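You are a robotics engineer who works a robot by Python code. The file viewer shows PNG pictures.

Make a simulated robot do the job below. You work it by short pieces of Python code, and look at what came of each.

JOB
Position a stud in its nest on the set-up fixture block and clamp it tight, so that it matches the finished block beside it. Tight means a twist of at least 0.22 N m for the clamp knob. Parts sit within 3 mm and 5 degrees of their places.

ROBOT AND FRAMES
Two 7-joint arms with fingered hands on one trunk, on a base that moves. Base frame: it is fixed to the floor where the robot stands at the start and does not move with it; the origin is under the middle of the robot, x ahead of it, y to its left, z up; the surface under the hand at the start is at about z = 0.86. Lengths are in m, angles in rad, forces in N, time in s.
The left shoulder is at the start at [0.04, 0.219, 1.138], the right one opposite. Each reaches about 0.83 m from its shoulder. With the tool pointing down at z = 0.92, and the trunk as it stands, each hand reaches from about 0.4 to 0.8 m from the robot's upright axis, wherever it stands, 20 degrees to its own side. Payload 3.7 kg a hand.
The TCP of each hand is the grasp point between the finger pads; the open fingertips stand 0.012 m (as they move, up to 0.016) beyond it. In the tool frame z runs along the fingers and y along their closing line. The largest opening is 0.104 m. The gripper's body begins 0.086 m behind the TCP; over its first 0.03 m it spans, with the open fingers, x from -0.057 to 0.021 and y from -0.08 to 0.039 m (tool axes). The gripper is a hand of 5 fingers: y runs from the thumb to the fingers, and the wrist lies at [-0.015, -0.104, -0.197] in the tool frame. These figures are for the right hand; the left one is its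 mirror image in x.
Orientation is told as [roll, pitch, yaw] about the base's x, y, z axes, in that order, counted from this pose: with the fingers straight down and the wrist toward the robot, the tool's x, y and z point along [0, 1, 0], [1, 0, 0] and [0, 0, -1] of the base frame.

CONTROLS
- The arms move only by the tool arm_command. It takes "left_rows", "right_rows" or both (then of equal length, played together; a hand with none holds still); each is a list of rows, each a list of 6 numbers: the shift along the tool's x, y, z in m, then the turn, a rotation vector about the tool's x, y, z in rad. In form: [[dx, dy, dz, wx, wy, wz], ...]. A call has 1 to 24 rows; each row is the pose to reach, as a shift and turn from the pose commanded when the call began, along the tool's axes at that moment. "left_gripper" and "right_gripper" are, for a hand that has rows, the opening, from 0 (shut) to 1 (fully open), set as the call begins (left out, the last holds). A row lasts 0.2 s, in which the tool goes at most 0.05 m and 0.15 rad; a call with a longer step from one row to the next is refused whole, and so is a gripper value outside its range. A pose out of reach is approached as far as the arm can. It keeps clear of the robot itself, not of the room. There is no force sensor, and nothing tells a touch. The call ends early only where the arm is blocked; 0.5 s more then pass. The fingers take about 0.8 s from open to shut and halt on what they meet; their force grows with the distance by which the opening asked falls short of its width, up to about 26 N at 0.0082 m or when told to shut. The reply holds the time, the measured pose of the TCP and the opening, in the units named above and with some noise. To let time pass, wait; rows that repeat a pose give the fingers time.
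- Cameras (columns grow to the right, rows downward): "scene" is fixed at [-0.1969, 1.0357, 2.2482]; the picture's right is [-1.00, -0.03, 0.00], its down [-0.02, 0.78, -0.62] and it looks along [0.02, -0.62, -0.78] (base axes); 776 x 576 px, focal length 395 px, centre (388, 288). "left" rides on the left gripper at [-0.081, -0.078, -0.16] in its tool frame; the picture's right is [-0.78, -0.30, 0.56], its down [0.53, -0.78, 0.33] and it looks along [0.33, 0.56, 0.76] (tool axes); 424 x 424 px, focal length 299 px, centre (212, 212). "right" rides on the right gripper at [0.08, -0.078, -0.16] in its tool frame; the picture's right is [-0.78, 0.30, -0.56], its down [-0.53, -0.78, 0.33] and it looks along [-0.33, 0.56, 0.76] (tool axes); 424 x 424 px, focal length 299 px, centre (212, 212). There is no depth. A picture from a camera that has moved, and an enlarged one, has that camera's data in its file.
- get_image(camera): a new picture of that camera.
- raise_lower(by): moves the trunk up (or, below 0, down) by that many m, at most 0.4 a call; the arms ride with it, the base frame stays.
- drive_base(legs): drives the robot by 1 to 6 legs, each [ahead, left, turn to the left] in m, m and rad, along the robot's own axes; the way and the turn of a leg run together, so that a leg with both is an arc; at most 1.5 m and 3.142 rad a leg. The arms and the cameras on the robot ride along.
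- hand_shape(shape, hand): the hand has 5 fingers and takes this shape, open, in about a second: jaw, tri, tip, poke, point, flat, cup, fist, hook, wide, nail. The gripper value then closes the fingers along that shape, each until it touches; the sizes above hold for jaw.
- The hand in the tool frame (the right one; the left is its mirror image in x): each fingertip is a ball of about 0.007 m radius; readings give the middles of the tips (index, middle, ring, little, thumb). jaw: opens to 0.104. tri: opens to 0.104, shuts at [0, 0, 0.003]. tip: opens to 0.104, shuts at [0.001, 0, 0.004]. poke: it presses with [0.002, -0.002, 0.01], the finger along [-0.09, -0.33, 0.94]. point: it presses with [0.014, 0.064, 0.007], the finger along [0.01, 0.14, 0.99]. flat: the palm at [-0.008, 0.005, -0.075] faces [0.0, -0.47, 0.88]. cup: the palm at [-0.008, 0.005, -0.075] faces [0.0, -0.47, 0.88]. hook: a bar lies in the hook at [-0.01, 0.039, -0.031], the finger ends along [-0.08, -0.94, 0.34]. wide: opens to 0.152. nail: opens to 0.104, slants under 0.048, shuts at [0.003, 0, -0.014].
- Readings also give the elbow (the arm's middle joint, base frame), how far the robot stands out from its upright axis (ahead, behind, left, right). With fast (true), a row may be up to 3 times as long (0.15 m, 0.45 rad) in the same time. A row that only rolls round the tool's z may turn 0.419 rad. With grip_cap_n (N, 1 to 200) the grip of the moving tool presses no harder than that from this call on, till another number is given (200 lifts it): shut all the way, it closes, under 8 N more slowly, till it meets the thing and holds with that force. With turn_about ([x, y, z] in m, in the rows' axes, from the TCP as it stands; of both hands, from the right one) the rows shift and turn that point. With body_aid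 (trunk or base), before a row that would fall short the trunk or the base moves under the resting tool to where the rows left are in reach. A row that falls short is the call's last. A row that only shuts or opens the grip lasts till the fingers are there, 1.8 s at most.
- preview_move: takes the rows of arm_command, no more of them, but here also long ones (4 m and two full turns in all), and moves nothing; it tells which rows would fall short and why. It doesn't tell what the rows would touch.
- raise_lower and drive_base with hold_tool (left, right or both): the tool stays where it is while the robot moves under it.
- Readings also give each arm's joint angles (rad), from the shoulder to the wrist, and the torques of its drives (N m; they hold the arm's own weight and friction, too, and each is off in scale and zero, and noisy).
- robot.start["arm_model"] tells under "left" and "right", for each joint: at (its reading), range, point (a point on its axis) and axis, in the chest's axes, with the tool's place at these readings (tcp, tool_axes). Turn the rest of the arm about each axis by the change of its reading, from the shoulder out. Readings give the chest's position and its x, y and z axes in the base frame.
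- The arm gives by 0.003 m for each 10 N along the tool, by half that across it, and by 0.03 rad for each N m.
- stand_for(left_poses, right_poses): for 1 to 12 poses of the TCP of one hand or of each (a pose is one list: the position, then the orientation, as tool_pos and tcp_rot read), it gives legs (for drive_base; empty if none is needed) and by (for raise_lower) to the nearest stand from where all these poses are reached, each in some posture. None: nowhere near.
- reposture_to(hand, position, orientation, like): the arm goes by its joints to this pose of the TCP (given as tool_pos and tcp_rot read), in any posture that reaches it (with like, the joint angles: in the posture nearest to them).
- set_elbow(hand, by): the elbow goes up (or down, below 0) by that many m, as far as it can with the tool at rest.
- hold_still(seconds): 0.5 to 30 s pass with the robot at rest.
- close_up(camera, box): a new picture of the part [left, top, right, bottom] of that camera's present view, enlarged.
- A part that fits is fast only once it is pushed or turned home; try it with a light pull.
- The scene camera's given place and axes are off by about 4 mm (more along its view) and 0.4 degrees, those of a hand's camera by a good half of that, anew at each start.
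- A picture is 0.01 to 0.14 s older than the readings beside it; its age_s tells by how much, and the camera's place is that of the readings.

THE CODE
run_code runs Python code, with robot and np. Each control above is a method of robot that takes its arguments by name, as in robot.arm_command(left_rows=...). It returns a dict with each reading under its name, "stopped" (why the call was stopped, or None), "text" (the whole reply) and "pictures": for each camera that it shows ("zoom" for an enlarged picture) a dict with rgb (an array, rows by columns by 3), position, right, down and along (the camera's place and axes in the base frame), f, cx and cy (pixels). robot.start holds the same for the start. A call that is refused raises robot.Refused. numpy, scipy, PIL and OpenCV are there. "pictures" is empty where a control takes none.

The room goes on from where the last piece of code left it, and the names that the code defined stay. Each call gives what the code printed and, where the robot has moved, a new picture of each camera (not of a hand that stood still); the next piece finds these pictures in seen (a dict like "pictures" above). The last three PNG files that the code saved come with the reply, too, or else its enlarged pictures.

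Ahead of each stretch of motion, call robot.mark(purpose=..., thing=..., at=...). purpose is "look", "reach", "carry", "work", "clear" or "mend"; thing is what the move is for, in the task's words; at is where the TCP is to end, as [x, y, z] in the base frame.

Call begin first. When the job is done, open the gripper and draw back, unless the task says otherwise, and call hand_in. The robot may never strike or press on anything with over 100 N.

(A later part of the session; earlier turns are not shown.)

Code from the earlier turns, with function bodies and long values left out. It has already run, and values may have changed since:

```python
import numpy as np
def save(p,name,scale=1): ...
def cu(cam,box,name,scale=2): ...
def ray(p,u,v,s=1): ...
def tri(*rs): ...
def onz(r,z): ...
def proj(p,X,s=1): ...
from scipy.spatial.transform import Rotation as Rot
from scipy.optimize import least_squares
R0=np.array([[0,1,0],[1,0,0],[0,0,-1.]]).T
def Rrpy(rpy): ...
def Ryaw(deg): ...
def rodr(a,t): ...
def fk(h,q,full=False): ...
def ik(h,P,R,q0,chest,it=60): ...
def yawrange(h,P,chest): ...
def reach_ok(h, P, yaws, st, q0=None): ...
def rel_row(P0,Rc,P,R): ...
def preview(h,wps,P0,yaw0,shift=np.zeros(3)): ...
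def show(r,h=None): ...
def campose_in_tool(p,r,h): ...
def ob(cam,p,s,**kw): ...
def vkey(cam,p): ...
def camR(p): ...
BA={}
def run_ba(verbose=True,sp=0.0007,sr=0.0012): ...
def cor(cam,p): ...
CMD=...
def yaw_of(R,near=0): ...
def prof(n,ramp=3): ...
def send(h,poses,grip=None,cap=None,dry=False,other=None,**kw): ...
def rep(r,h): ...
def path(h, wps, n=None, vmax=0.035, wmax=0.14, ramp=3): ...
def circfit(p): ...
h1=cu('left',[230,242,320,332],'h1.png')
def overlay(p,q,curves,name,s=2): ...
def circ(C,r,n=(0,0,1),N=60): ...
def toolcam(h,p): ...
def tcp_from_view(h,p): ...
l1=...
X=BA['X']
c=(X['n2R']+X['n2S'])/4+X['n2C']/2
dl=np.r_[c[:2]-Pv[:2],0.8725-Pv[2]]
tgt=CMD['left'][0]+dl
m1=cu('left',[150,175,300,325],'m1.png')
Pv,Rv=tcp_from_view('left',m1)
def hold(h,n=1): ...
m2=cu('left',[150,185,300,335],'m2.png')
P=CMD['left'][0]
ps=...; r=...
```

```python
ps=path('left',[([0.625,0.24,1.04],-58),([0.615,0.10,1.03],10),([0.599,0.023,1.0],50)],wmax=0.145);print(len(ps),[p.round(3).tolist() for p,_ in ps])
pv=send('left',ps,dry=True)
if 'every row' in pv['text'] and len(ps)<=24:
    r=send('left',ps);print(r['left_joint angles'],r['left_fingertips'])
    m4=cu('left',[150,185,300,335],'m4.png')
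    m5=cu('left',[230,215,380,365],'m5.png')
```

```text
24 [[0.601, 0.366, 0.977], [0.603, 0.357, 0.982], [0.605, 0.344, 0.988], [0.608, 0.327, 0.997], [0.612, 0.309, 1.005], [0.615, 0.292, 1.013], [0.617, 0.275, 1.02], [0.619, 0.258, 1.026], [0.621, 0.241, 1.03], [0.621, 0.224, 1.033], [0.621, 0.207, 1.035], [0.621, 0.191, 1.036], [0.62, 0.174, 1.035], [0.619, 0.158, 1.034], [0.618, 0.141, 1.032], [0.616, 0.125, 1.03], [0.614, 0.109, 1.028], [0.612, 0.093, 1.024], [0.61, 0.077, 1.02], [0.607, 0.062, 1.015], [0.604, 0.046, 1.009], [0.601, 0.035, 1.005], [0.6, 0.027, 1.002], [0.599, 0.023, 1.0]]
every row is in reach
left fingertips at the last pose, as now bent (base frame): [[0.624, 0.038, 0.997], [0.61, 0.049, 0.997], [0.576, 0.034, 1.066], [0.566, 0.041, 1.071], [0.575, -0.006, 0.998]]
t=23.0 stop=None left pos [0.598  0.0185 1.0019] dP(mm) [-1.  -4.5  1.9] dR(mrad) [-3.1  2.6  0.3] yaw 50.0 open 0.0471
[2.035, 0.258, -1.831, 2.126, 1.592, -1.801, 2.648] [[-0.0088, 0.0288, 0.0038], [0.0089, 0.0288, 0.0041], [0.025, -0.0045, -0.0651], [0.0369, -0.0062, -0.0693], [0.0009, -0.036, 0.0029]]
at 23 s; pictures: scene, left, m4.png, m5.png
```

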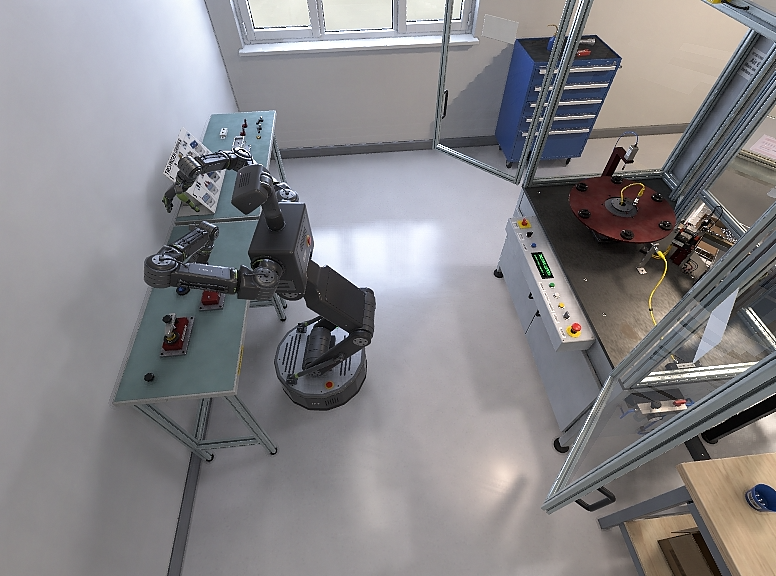

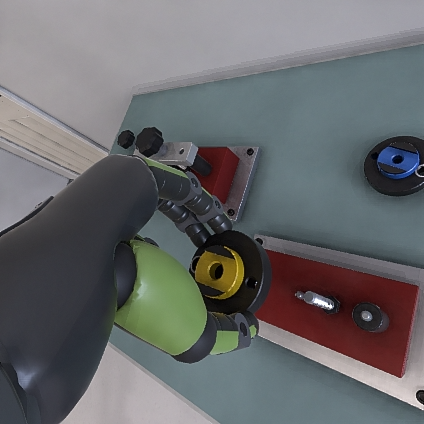

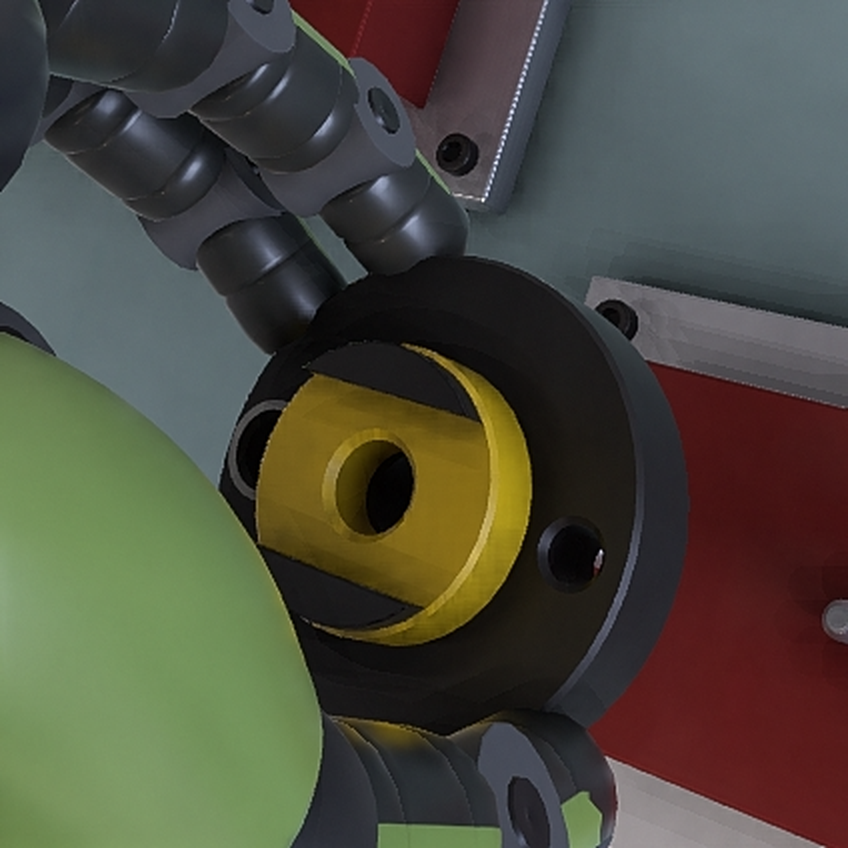

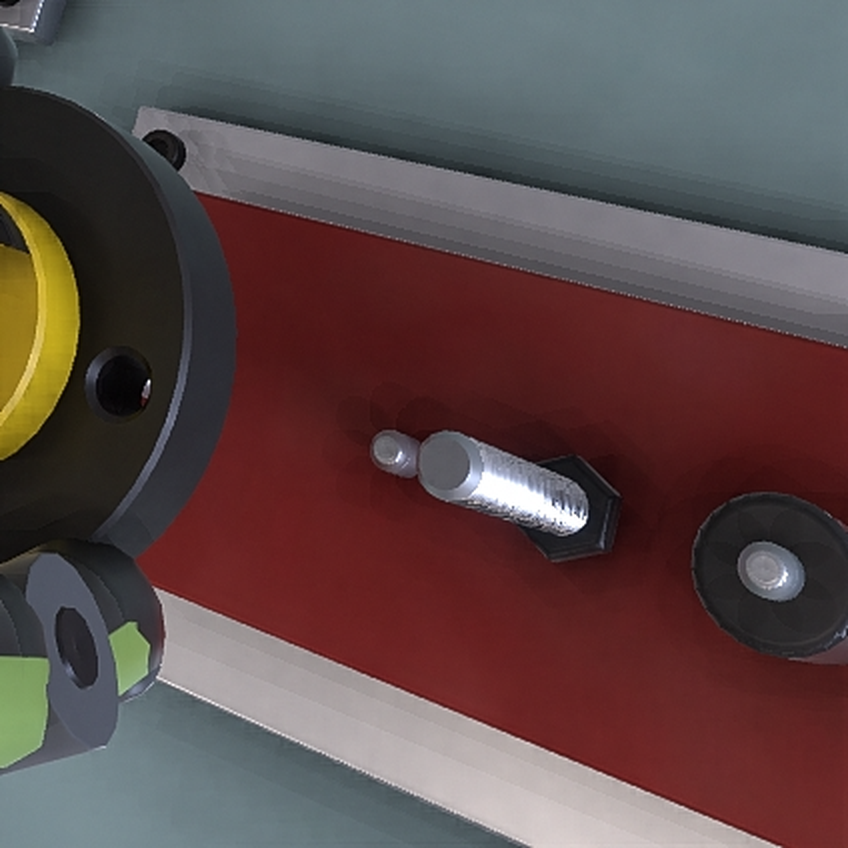

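```python
m6=cu('left',[334,270,424,424],'m6.png')
m7=cu('left',[354,130,424,200],'m7.png')
m8=cu('left',[185,225,275,315],'m8.png')
print(m6['f'],m6['cx'],m6['cy'])
```

```text
823.2 -159.7 -159.7
at 23 s; pictures: m6.png, m7.png, m8.png
```

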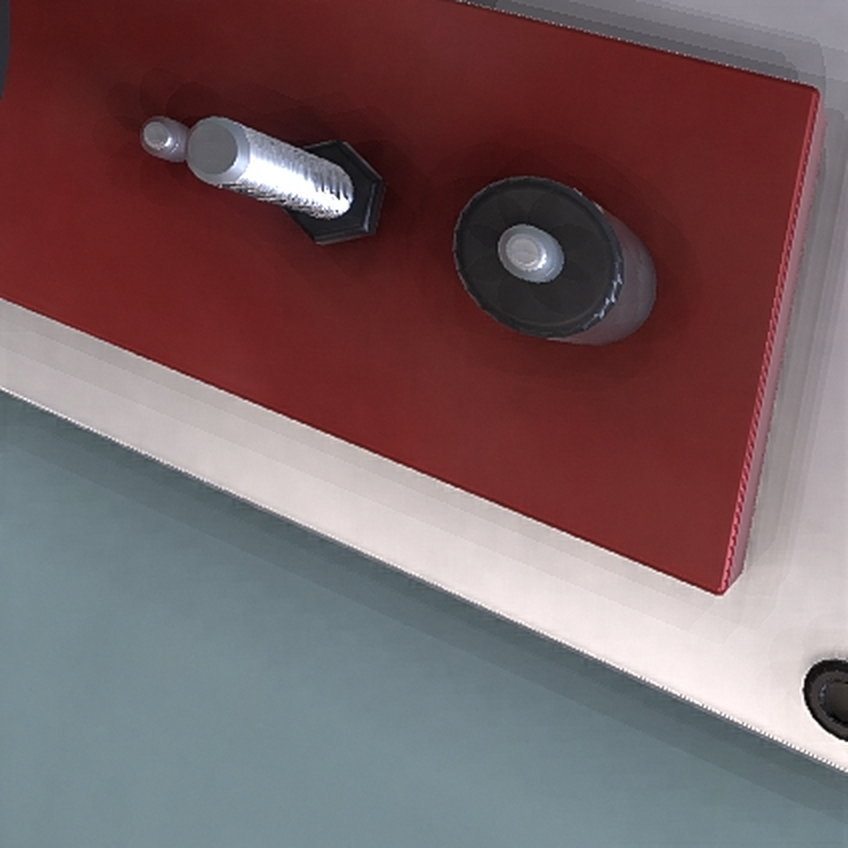

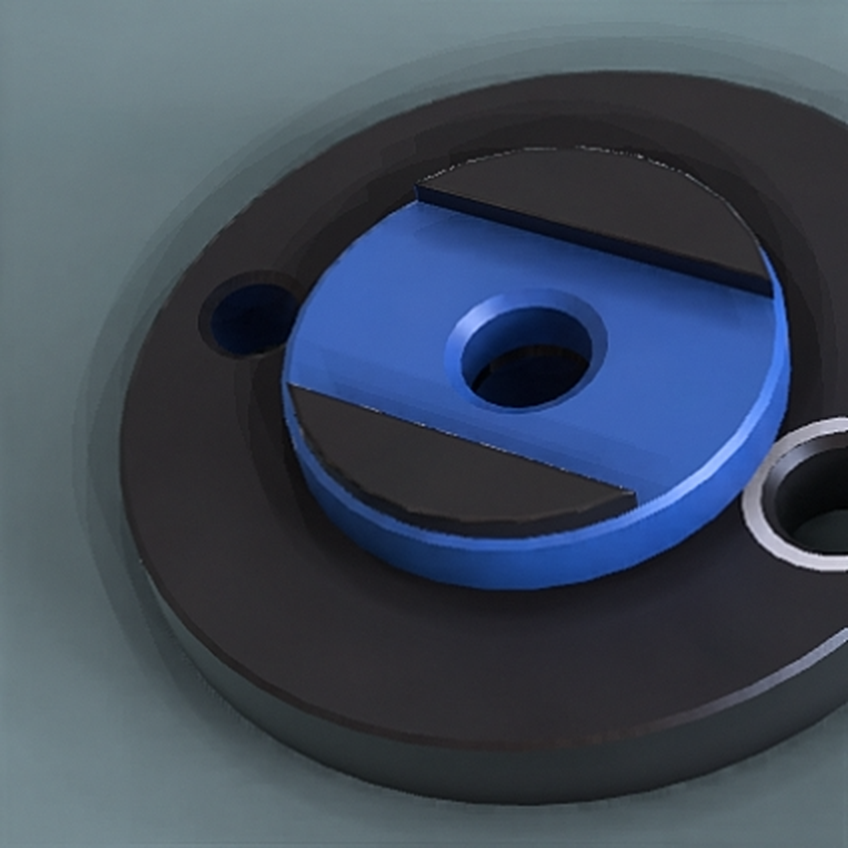

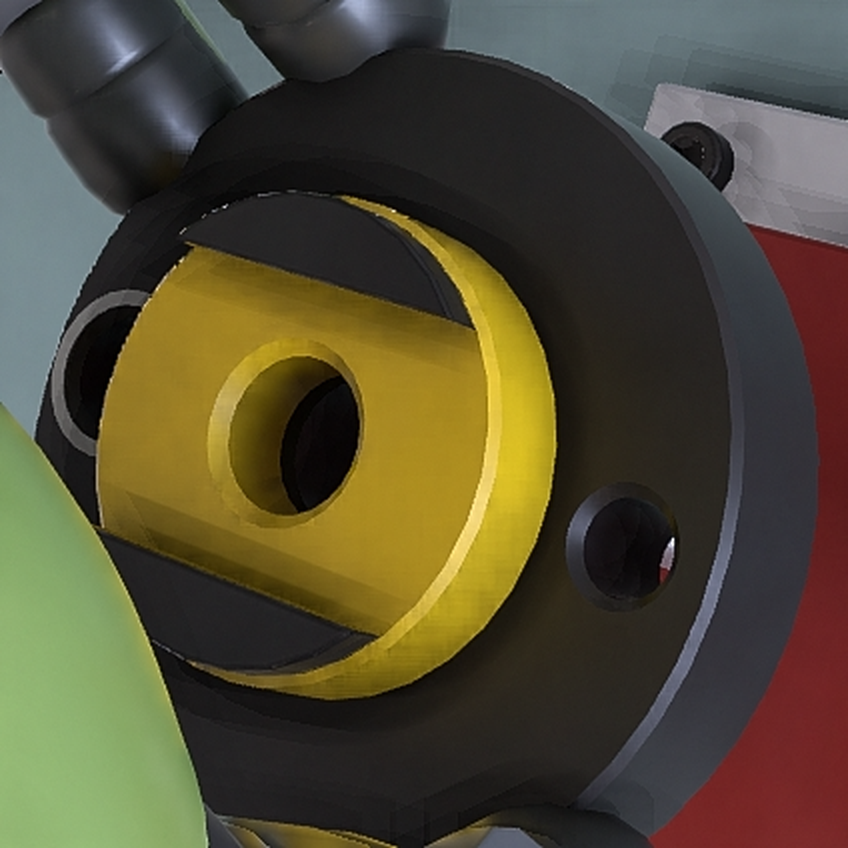

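```python
ob('left',m5,2,pinS=(387,450),post=(446,465),heel=(763,569))
ob('left',m6,2,pinS=(157,136),post=(213,150),heel=(523,250),bFR=(816,90),bNR=(720,593))
ob('left',m7,2,blC=(526,349))
ob('left',m4,2,msNR=(455,152))
run_ba(verbose=['pinB','pinS','post','heel','bFL','bNL','bFR','bNR','blC','n2C','n2R','n2S','kT','stH','stM'])
X=BA['X']
def angd(d): return np.degrees(np.arctan2(d[1],d[0]))
print('angles',angd(X['pinB']-X['pinS']),angd(X['pinB']-X['heel']),angd(X['bFL']-X['bFR']),angd(X['bNL']-X['bNR']))
from scipy.ndimage import map_coordinates,gaussian_filter
def fit_edges(p,q,model,x0,sig,search=(8,4,3),s=1,show=None):
    # model(x)-> list of 3D polylines ; finds strongest edge along normals
    img=gaussian_filter(p['rgb'].astype(float),(0.8,0.8,0));img=np.log(img+12)
    x=np.array(x0,float);x0=np.array(x0,float)
    def pr(Xs):
        v=Xs-q['position'];z=v@q['along'];return np.c_[q['cx']+q['f']*(v@q['right'])/z,q['cy']+q['f']*(v@q['down'])/z]
    for W in search:
        cs=[pr(c) for c in model(x)];U=np.vstack(cs);T=np.vstack([np.gradient(c,axis=0) for c in cs]);T/=np.linalg.norm(T,axis=1)[:,None];N=np.c_[-T[:,1],T[:,0]]
        ts=np.arange(-W,W+0.01,0.25);S=U[:,None,:]+ts[None,:,None]*N[:,None,:]
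        pf=np.stack([map_coordinates(img[:,:,k],[S[:,:,1]-0.5,S[:,:,0]-0.5],order=1,mode='nearest') for k in range(3)],-1)
        G=np.linalg.norm(np.gradient(pf,axis=1),axis=2)*np.exp(-0.5*(ts/(W*0.8))**2);k=G.argmax(1);E=S[np.arange(len(k)),k]
        w=((G.max(1)>0.004)&(k>0)&(k<len(ts)-1)&(U.min(1)>1)&(U.max(1)<p['rgb'].shape[1]-1)).astype(float)
        f=lambda x:np.r_[w*((pr(np.vstack(model(x)))-E)*N).sum(1),(x-x0)/np.array(sig)]
        sol=least_squares(f,x,x_scale=np.array(sig),loss='cauchy',f_scale=0.8);x=sol.x
    e=f(x)[:len(w)][w>0];print('edge fit med px',np.median(abs(e)).round(2),'n',len(e))
    if show: overlay(p,q,[(c,'red') for c in model(x)],show)
    return x
def arc(C,r,a0=0,a1=360,N=40):
    t=np.radians(np.linspace(a0,a1,N));return np.array(C)+r*np.c_[np.cos(t),np.sin(t),0*t]
# nest dims from the on-bench view h1 (nest frame: x toward ring, z up, origin at flange top)
def nestmodel(d,vis):
    rF,rB,hB,rH,rS,rR,a,th=d
    return [arc([0,0,-0.0008],rF,*vis['far']),arc([0,0,-th],rF,*vis['near']),arc([0,0,0],rB,*vis['bnear']),arc([0,0,hB-0.0008],rB,*vis['bfar'],N=15),arc([0,0,hB],rH),arc([-a,0,0],rS),arc([a,0,0],rR,*vis['ring'])]
vis=dict(far=(-75,45),near=(115,215),bnear=(110,215),bfar=(-30,30),ring=(-100,90))
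d0=[0.0288,0.0158,0.008,0.0058,0.0038,0.0058,0.0215,0.012]
q=cor('left',h1)
def M(x):
    R=Rot.from_euler('z',x[2]).as_matrix();return [c@R.T+[x[0],x[1],X['nR'][2]] for c in nestmodel(x[3:],vis)]
xs=fit_edges(h1,q,M,[X['nC'][0],X['nC'][1],np.radians(-100.1)]+d0,[.002,.002,.05]+[.001]*8,show='o1.png');print(xs,np.degrees(xs[2]))
ND=xs[3:]
```

```text
rms px 0.7546138481709161
left [-0.0028  0.0001  0.0021  0.0026 -0.0039  0.0002] [0.0014 0.0011 0.0016 0.0022 0.0024 0.0021]
right [ 0.001   0.0014 -0.0001 -0.0036  0.0009 -0.0003] [0.0016 0.0015 0.0017 0.0027 0.0026 0.0026]
scene [-0.0012  0.     -0.0004 -0.0051 -0.0013  0.0049] [0.0032 0.0034 0.0041 0.002  0.002  0.0025]
pinB [0.5958 0.0436 0.9102] [0.0008 0.0007 0.0023]
pinS [0.6013 0.0011 0.9095] [0.0007 0.0007 0.0023]
post [ 0.6042 -0.0231  0.9576] [0.0007 0.0007 0.0022]
heel [ 0.6081 -0.0548  0.9444] [0.0008 0.0008 0.0023]
bFL [0.6254 0.0614 0.9001] [0.0008 0.0007 0.0023]
bNL [0.5622 0.054  0.9016] [0.001  0.0009 0.0027]
bFR [ 0.6421 -0.0723  0.9002] [0.0009 0.0009 0.0028]
bNR [ 0.5798 -0.0801  0.9012] [0.0008 0.0008 0.0024]
blC [ 0.7471 -0.0259  0.8807] [0.0009 0.0008 0.0025]
n2C [0.6187 0.4142 0.8804] [0.0007 0.0009 0.0025]
n2R [0.6108 0.3941 0.8726] [0.0006 0.0011 0.0027]
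n2S [0.6266 0.4342 0.8724] [0.0007 0.0008 0.0025]
kT [0.7214 0.4013 0.8875] [0.0009 0.0007 0.0025]
stH [ 0.8407 -0.1393  0.873 ] [0.0014 0.0011 0.0028]
stM [ 0.8134 -0.1558  0.8726] [0.0014 0.0012 0.0028]
angles 97.30702744124795 97.12209391471015 97.12854693407589 97.48033245099406
edge fit med px 0.22 n 255
[ 0.5859  0.3605 -1.7481  0.0285  0.0158  0.0087  0.0058  0.004   0.0049  0.0215  0.0117] -100.16013368345232
at 23 s; pictures: o1.png
```

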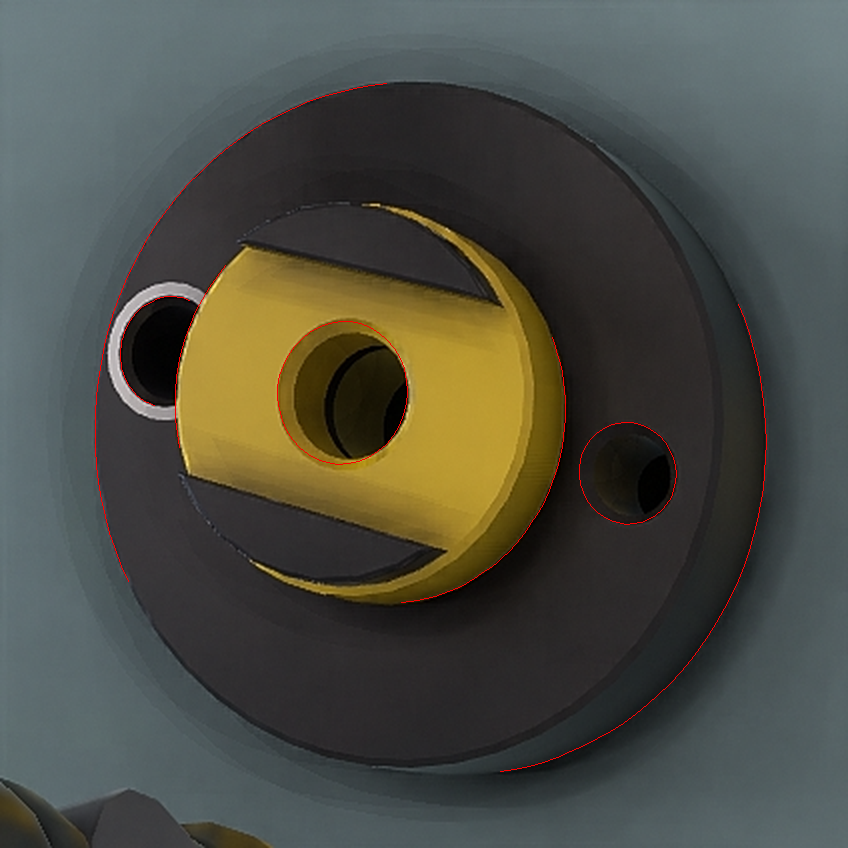

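```python
def handcam(h,p):  # camera in the hand frame H (TCP origin, x to fingers, z up)
    t=toolcam(h,p);q=dict(t)
    for k in ('position','right','down','along'): q[k]=R0@t[k]
    return q
def nest_inhand(p,x0,name):
    vis2=dict(far=(-25,5),near=(125,215),bnear=(110,215),bfar=(-25,20),ring=(-60,60))
    def M(x):
        R=Rot.from_euler('xyz',[x[3],x[4],0]).as_matrix()@Rot.from_euler('z',x[5]).as_matrix()
        cs=nestmodel(ND,vis2)+[arc([0,0,-0.0008],ND[0],-115,-80,15)]
        return [c@R.T+x[:3] for c in cs]
    return fit_edges(p,handcam('left',p),M,x0,[.002,.002,.002,.03,.03,.05],search=(10,5,3),show=name)
q=handcam('left',m8)
c=onz(ray(q,286,433,2),0.0095);s_=onz(ray(q,622,546,2),0.001);print(c,s_,angd(c-s_))
xn=nest_inhand(m8,[c[0],c[1],0.001,0,0,np.radians(angd(c-s_))],'o1.png');print(xn,np.degrees(xn[3:]))
xn2=nest_inhand(m2,xn,'o2.png');print(xn2,np.degrees(xn2[3:]))
Pv,Rv=tcp_from_view('left',m5);print('tcp by view',Pv,'off',Pv-CMD['left'][0],Rot.from_matrix(Rv@CMD['left'][1].T).as_rotvec())
```

```text
[-0.0031  0.      0.0095] [-0.0173 -0.0152  0.001 ] 47.08307548136077
edge fit med px 0.27 n 261
[-0.0022  0.0009 -0.0002 -0.0159  0.0007  0.8156] [-0.9134  0.0387 46.729 ]
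edge fit med px 0.24 n 266
[-0.0016  0.0008  0.     -0.0086 -0.0029  0.8254] [-0.4926 -0.1658 47.2934]
tcp by view [0.5983 0.0189 1.0015] off [-0.0007 -0.0041  0.0015] [-0.0028  0.0041 -0.0022]
at 23 s; pictures: o1.png, o2.png
```

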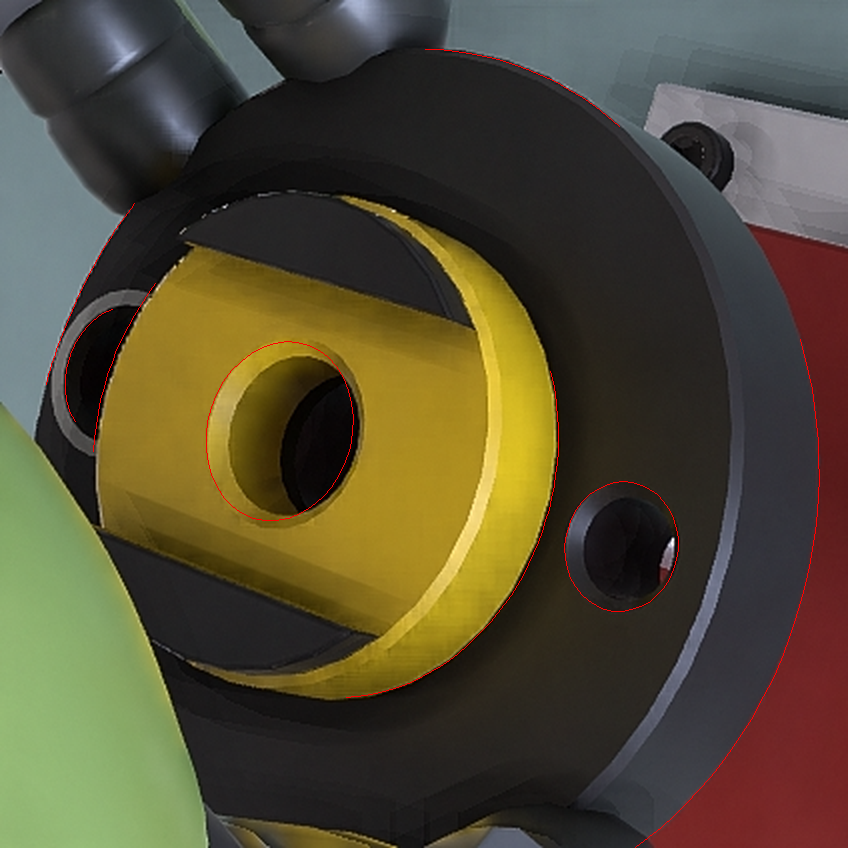

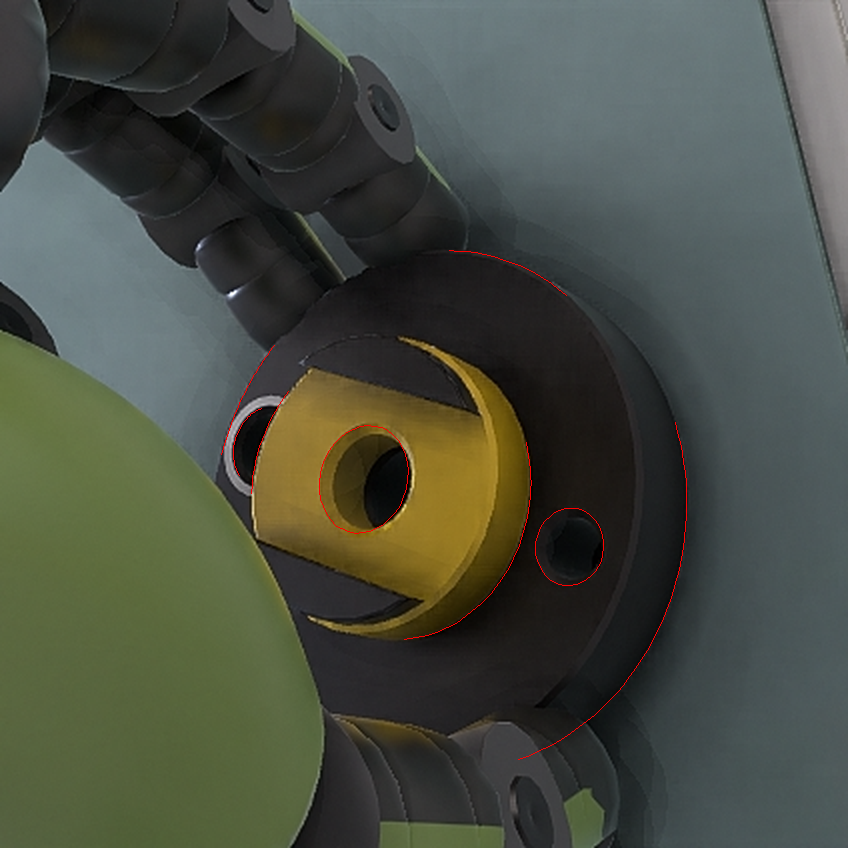

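```python
def Rz(deg): return Rot.from_euler('z',deg,degrees=True).as_matrix()
X=BA['X'];cen=(X['pinB']+X['pinS'])/2;AX=97.2
yaw=AX-np.degrees(xn[5])
off=Pv-CMD['left'][0]
tgt=np.r_[cen[:2],0.9275]-Rz(yaw)@xn[:3]-off;print(tgt,yaw)
r=send('left',path('left',[(tgt,yaw)],vmax=0.02));print(r['left_joint torques'])
n1=cu('left',[185,225,275,315],'n1.png')
n2=cu('left',[215,225,375,385],'n2.png')
n3=cu('scene',[190,266,240,316],'n3.png',1.5)
```

```text
[0.6013 0.0276 0.9262] 50.47104015717539
t=25.2 stop=None left pos [0.5985 0.0257 0.9273] dP(mm) [-2.8 -1.9  1.1] dR(mrad) [0.5 2.2 0.1] yaw 50.5 open 0.0467
[14.42, 1.2, 4.12, -0.32, -0.55, -0.7, 0.05]
at 25 s; pictures: scene, left, n1.png, n2.png, n3.png
```

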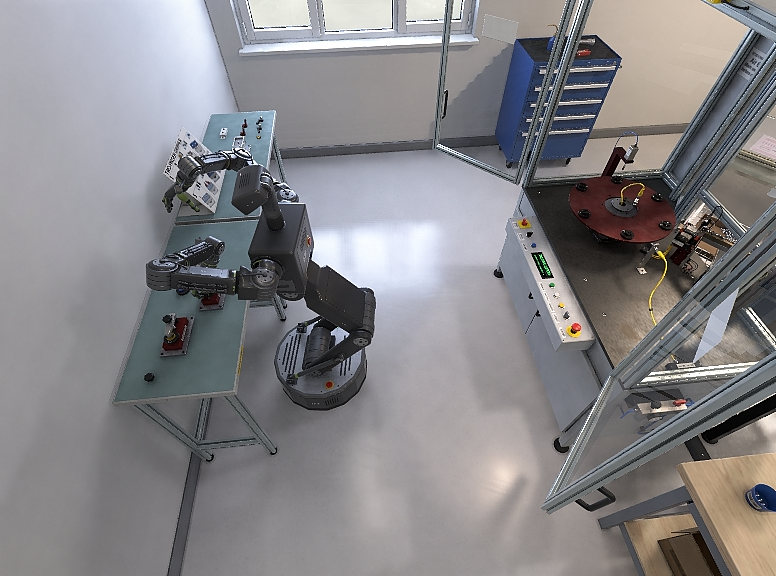

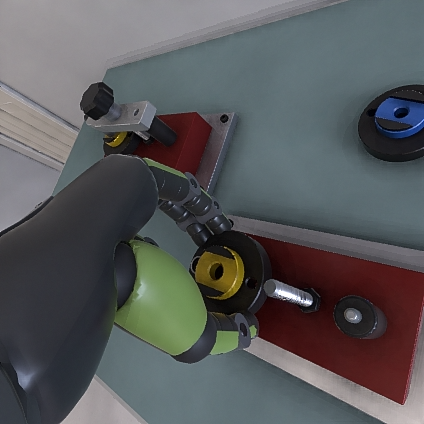

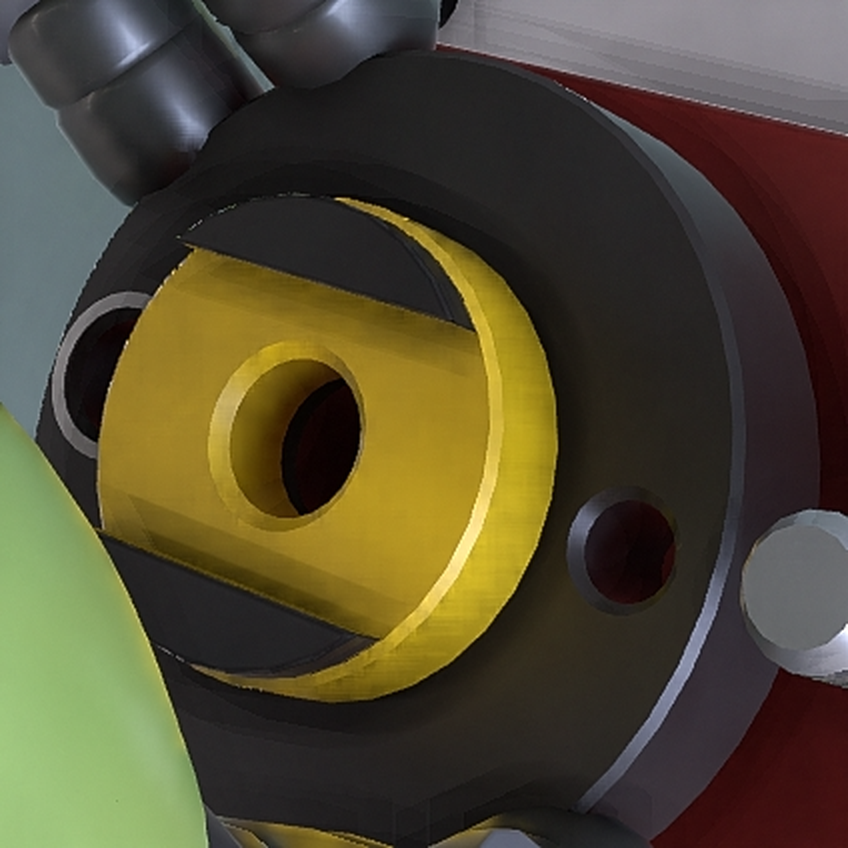

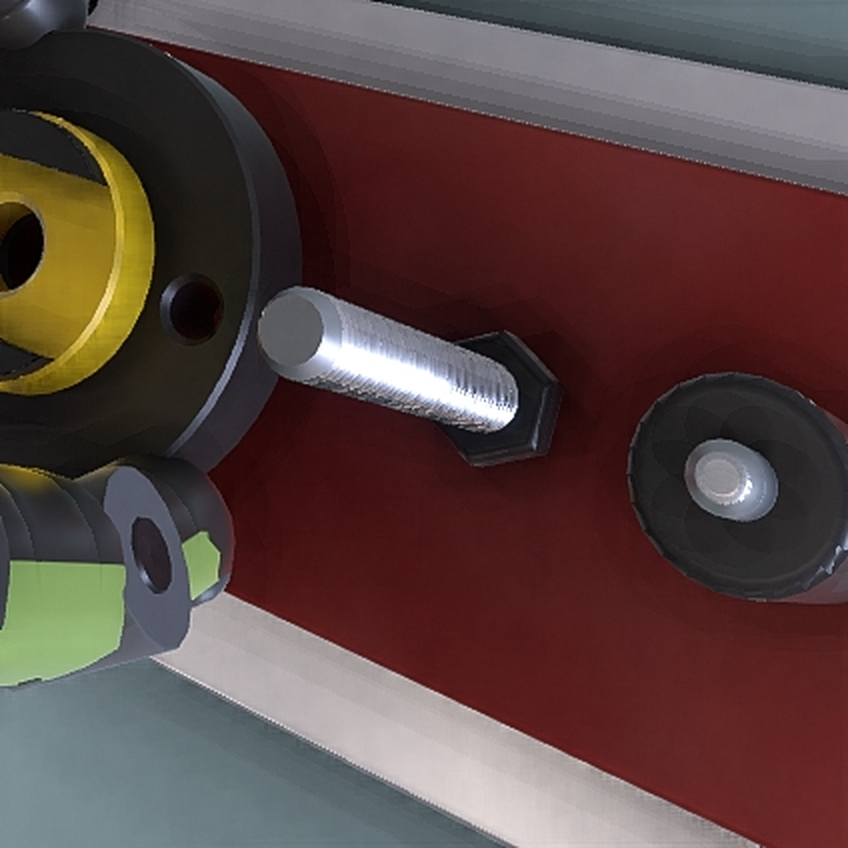

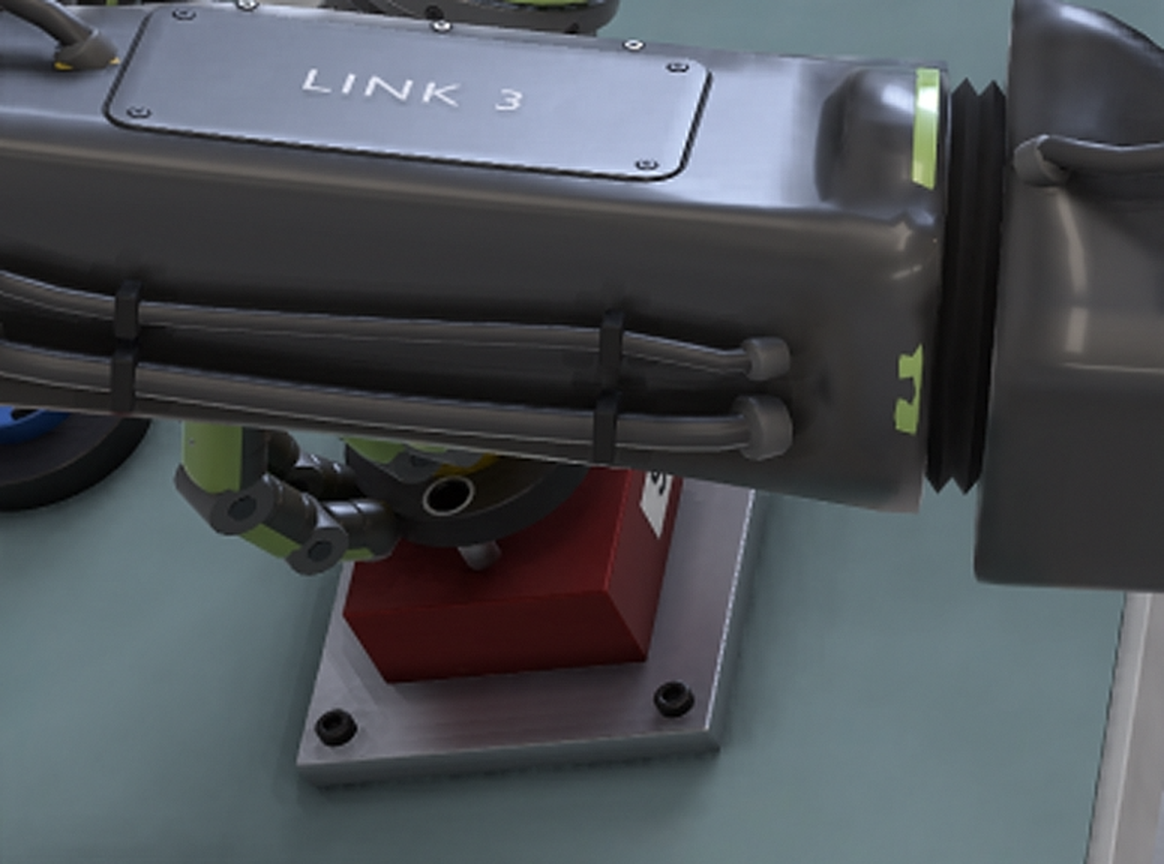

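```python
n4=cu('left',[330,250,424,420],'n4.png')
n5=cu('left',[75,70,245,240],'n5.png')
ob('left',n2,2,post=(291,328),heel=(715,474))
run_ba(verbose=['pinB','pinS','post','heel'])
for n in ('bFR','bNR'): print(n,proj(cor('left',n4),BA['X'][n],2))
for n in ('mH','msFR','mFR'): print(n,proj(cor('left',n5),BA['X'][n],2))
```

```text
rms px 0.7528257920645375
left [-0.0026  0.0003  0.0019  0.003  -0.005   0.0003] [0.0014 0.001  0.0016 0.0021 0.0023 0.002 ]
right [ 0.0009  0.0013 -0.0002 -0.0033  0.0007 -0.0001] [0.0016 0.0015 0.0017 0.0027 0.0026 0.0026]
scene [-0.0012 -0.0002  0.0002 -0.0054 -0.0016  0.0052] [0.0031 0.0034 0.004  0.002  0.0019 0.0025]
pinB [0.5959 0.044  0.9105] [0.0007 0.0006 0.0022]
pinS [0.6014 0.0015 0.9098] [0.0006 0.0006 0.0022]
post [ 0.6043 -0.0227  0.9578] [0.0006 0.0007 0.0022]
heel [ 0.6082 -0.0543  0.9447] [0.0007 0.0007 0.0023]
bFR [869.5016 119.4876]
bNR [741.9662 769.5298]
mH [302.7729 209.2239]
msFR [749.2854 235.7227]
mFR [609.0521 208.7263]
at 25 s; pictures: n4.png, n5.png
```

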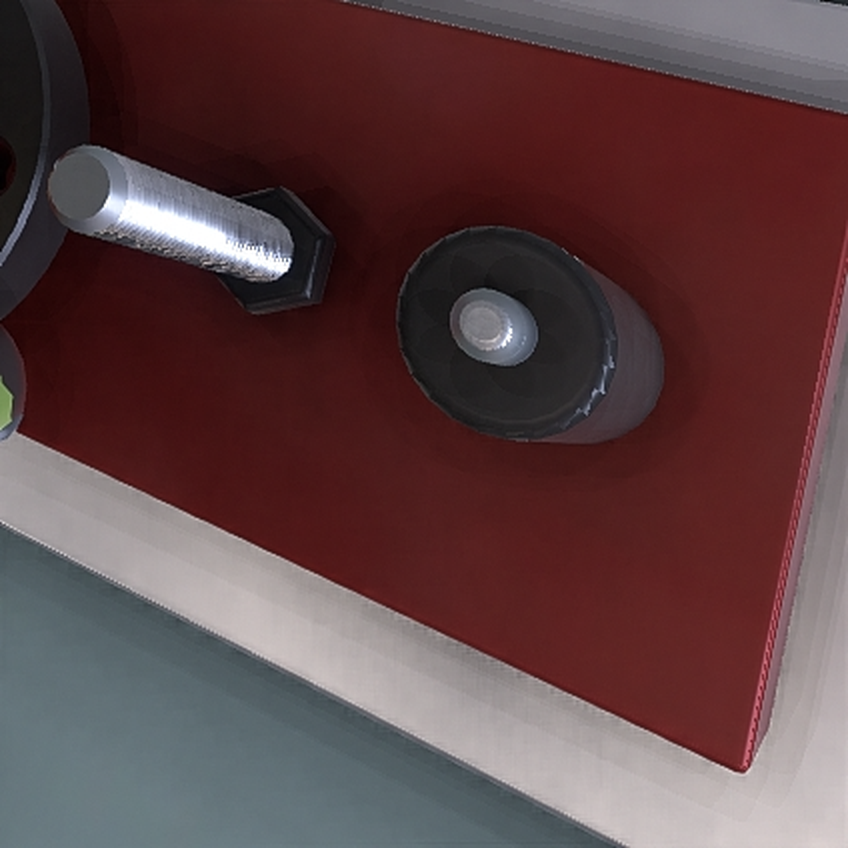

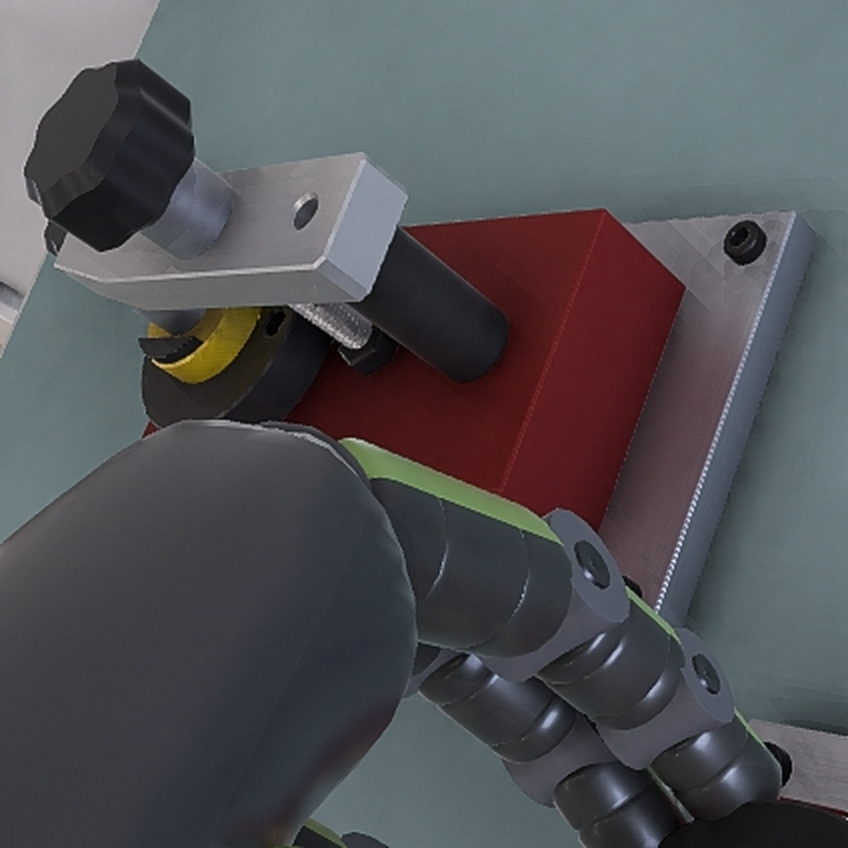

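```python
ob('left',n4,2,bNR=(744,770))
ob('left',n5,2,mH=(305,210),mFR=(605,210),msFR=(741,238),mN2=(55,267))
run_ba(verbose=['pinB','pinS','post','heel','bNR','mH','mK'])
X=BA['X']
xn=nest_inhand(n1,xn,'o1.png');print(xn,np.degrees(xn[3:]))
Pv,Rv=tcp_from_view('left',n1);print('tcp by view',Pv,'off',Pv-CMD['left'][0],Rot.from_matrix(Rv@CMD['left'][1].T).as_rotvec())
RH=Rv@R0.T
Rn=RH@Rot.from_euler('xyz',[xn[3],xn[4],0]).as_matrix()@Rot.from_euler('z',xn[5]).as_matrix();Cn=Pv+RH@xn[:3]
hb=Cn+Rn@[0.0215,0,-0.012];hs=Cn+Rn@[-0.0215,0,-0.012]
print('holes',hb,hs,'pins',X['pinB'],X['pinS'],'tilt',Rn[:,2],'ang',angd(Rn[:,0]))
ring=Cn+Rn@[0.0215,0,0];print('ring in scene pred',proj(cor('scene',n3),ring,1.5),'seen (448,496)')
print('ring tri',tri(ray(cor('scene',n3),448,496,1.5),(cor('left',n1)['position'],(ring-cor('left',n1)['position'])/np.linalg.norm(ring-cor('left',n1)['position']))),ring)
```

```text
rms px 0.7629247373624432
left [-0.0025  0.0004  0.0019  0.0033 -0.005   0.0006] [0.0014 0.001  0.0016 0.0021 0.0022 0.0019]
right [ 0.0009  0.0013 -0.0002 -0.0033  0.0007 -0.0002] [0.0016 0.0015 0.0017 0.0026 0.0026 0.0025]
scene [-0.001  -0.0001  0.     -0.0054 -0.0016  0.0052] [0.0031 0.0033 0.0039 0.002  0.0019 0.0025]
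pinB [0.5959 0.044  0.9104] [0.0007 0.0006 0.0022]
pinS [0.6014 0.0015 0.9097] [0.0006 0.0006 0.0022]
post [ 0.6043 -0.0228  0.9577] [0.0006 0.0007 0.0022]
heel [ 0.6082 -0.0544  0.9446] [0.0007 0.0007 0.0022]
bNR [ 0.5799 -0.0798  0.9013] [0.0007 0.0007 0.0023]
mH [0.6922 0.167  0.9485] [0.0006 0.0005 0.0022]
mK [0.6875 0.1986 0.9778] [0.0006 0.0005 0.0022]
edge fit med px 0.31 n 253
[-0.0027  0.0008 -0.     -0.0205 -0.0031  0.8143] [-1.1722 -0.1791 46.6561]
tcp by view [0.5994 0.0261 0.9266] off [-0.0019 -0.0014  0.0004] [-0.001   0.0038 -0.0019]
holes [0.5946 0.0458 0.9143] [0.5999 0.0031 0.9149] pins [0.5959 0.044  0.9104] [0.6014 0.0015 0.9097] tilt [-0.0139  0.0117  0.9998] ang 97.01586584134832
ring in scene pred [451.0311 501.0099] seen (448,496)
ring tri (array([0.5948, 0.0452, 0.9274]), [0.00023324775939022666, 0.00023324775939029553]) [0.5945 0.0459 0.9263]
at 25 s; pictures: o1.png
```

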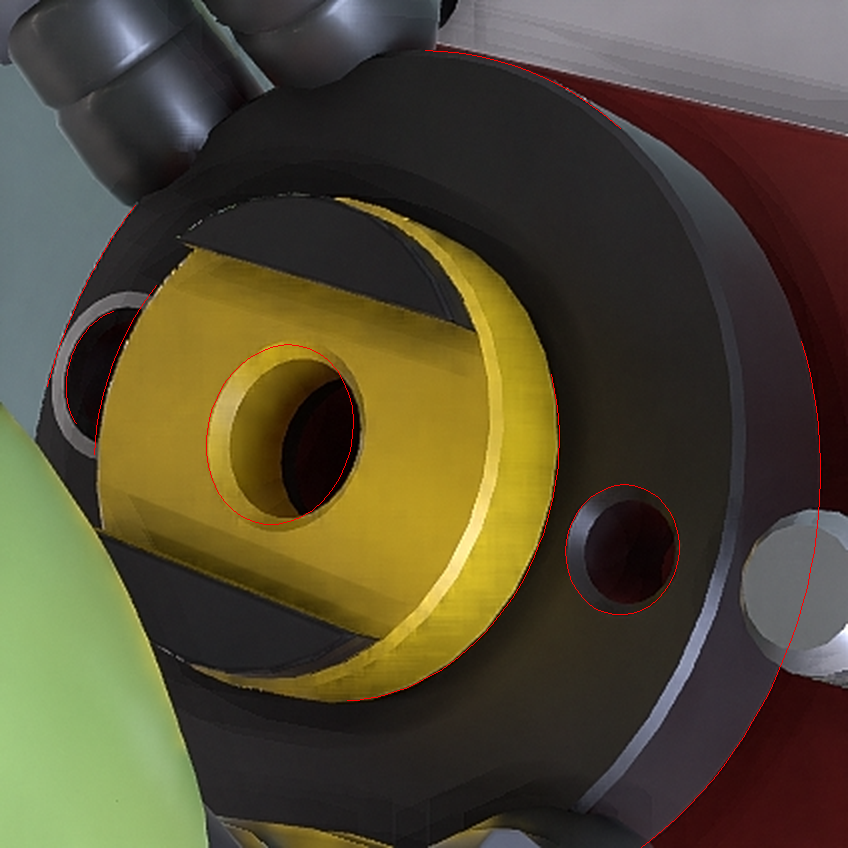

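```python
P=CMD['left'][0];R=Rz(0.15)@CMD['left'][1]
d=np.array([0.0013,-0.0014,0])
ps=[(P+d+[0,0,-0.001],R),(P+d+[0,0,-0.003],R),(P+d+[0,0,-0.006],R),(P+d+[0,0,-0.009],R)]
r=send('left',ps);print(r['left_joint torques'],r['left_fingertips'])
o1=cu('left',[185,225,275,315],'o1.png')
xn2=nest_inhand(o1,xn,'o1.png');print(xn2,np.degrees(xn2[3:]))
o3=cu('scene',[190,266,240,316],'o3.png',1.5)
```

```text
t=26.3 stop=None left pos [0.6007 0.025  0.9182] dP(mm) [-1.9 -1.2  1. ] dR(mrad) [ 0.4  3.6 -3.5] yaw 50.4 open 0.0467
[14.62, 0.65, 3.99, -0.98, -0.69, -0.59, 0.06] [[-0.0082, 0.0286, 0.0038], [0.0086, 0.0289, 0.004], [0.025, -0.0045, -0.0651], [0.0369, -0.0062, -0.0693], [0.0014, -0.0362, 0.003]]
edge fit med px 0.28 n 247
[-0.0029  0.001   0.0003  0.0165  0.0023  0.8081] [ 0.9427  0.1318 46.3018]
at 26 s; pictures: scene, left, o1.png, o3.png
```

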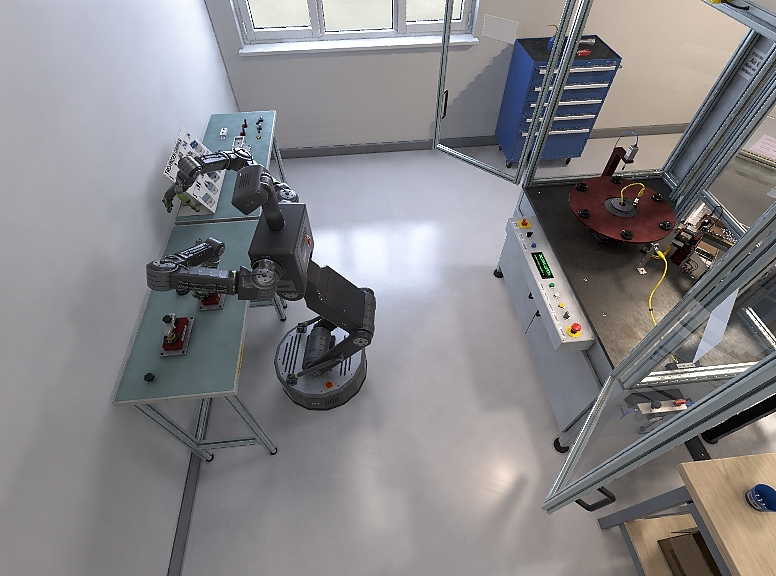

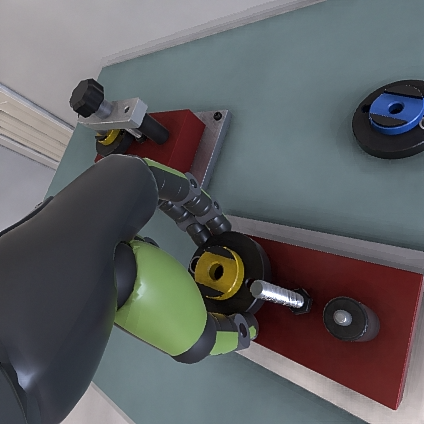

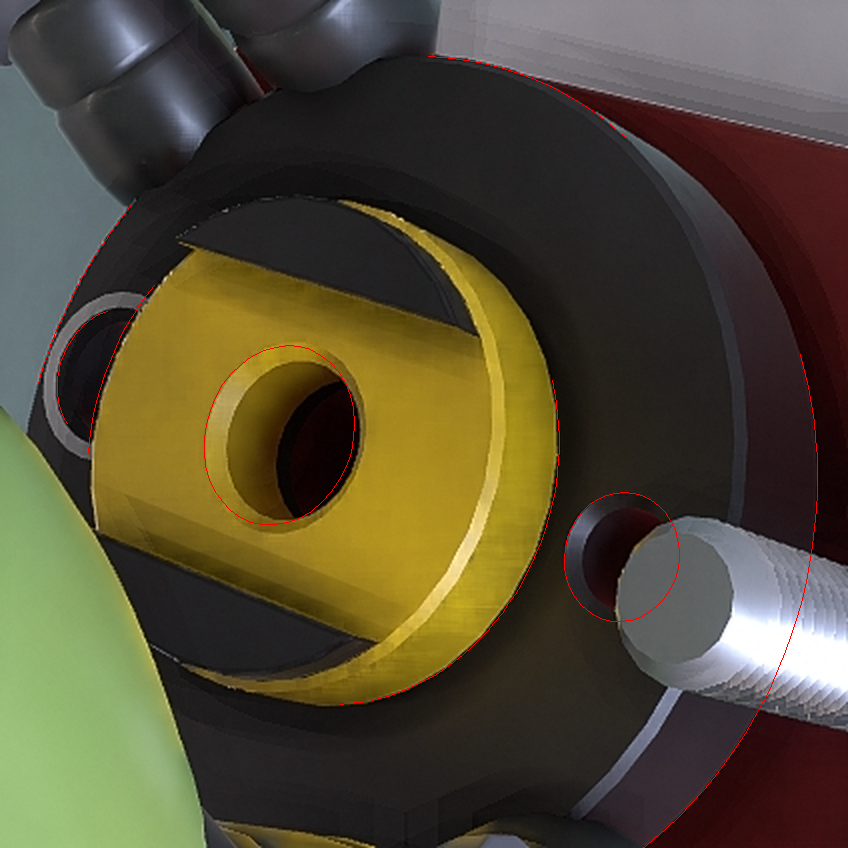

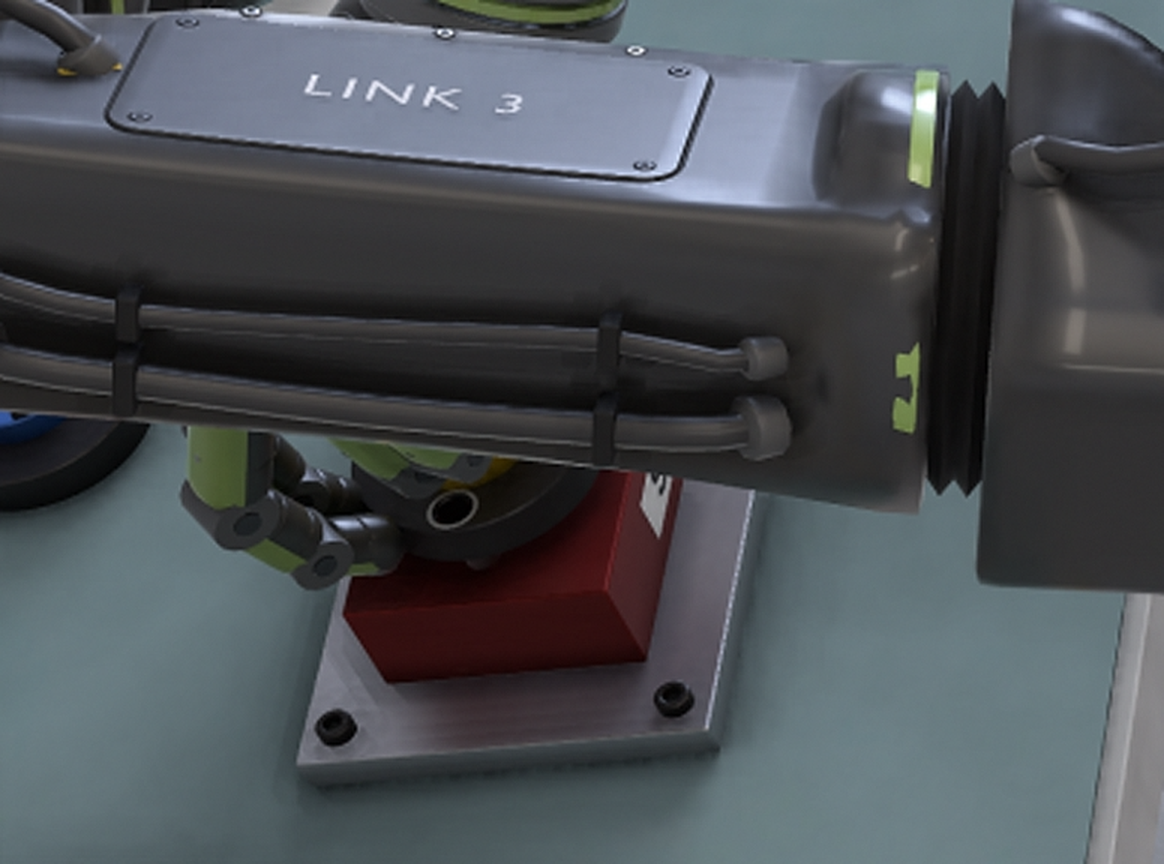

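```python
o2=cu('left',[235,240,415,420],'o2.png')
o5=cu('left',[65,60,245,240],'o5.png')
for n in ('post','heel','bNR'): print(n,proj(cor('left',o2),BA['X'][n],2))
for n in ('mH','msFR','mFR'): print(n,proj(cor('left',o5),BA['X'][n],2))
o4=cu('scene',[203,288,223,308],'o4.png',1.5)
```

```text
post [ 96.8213 229.0521]
heel [485.5791 364.2866]
bNR [750.9644 803.3291]
mH [289.8355 234.1193]
msFR [715.9832 261.3954]
mFR [583.3516 234.7268]
at 26 s; pictures: o2.png, o5.png, o4.png
```

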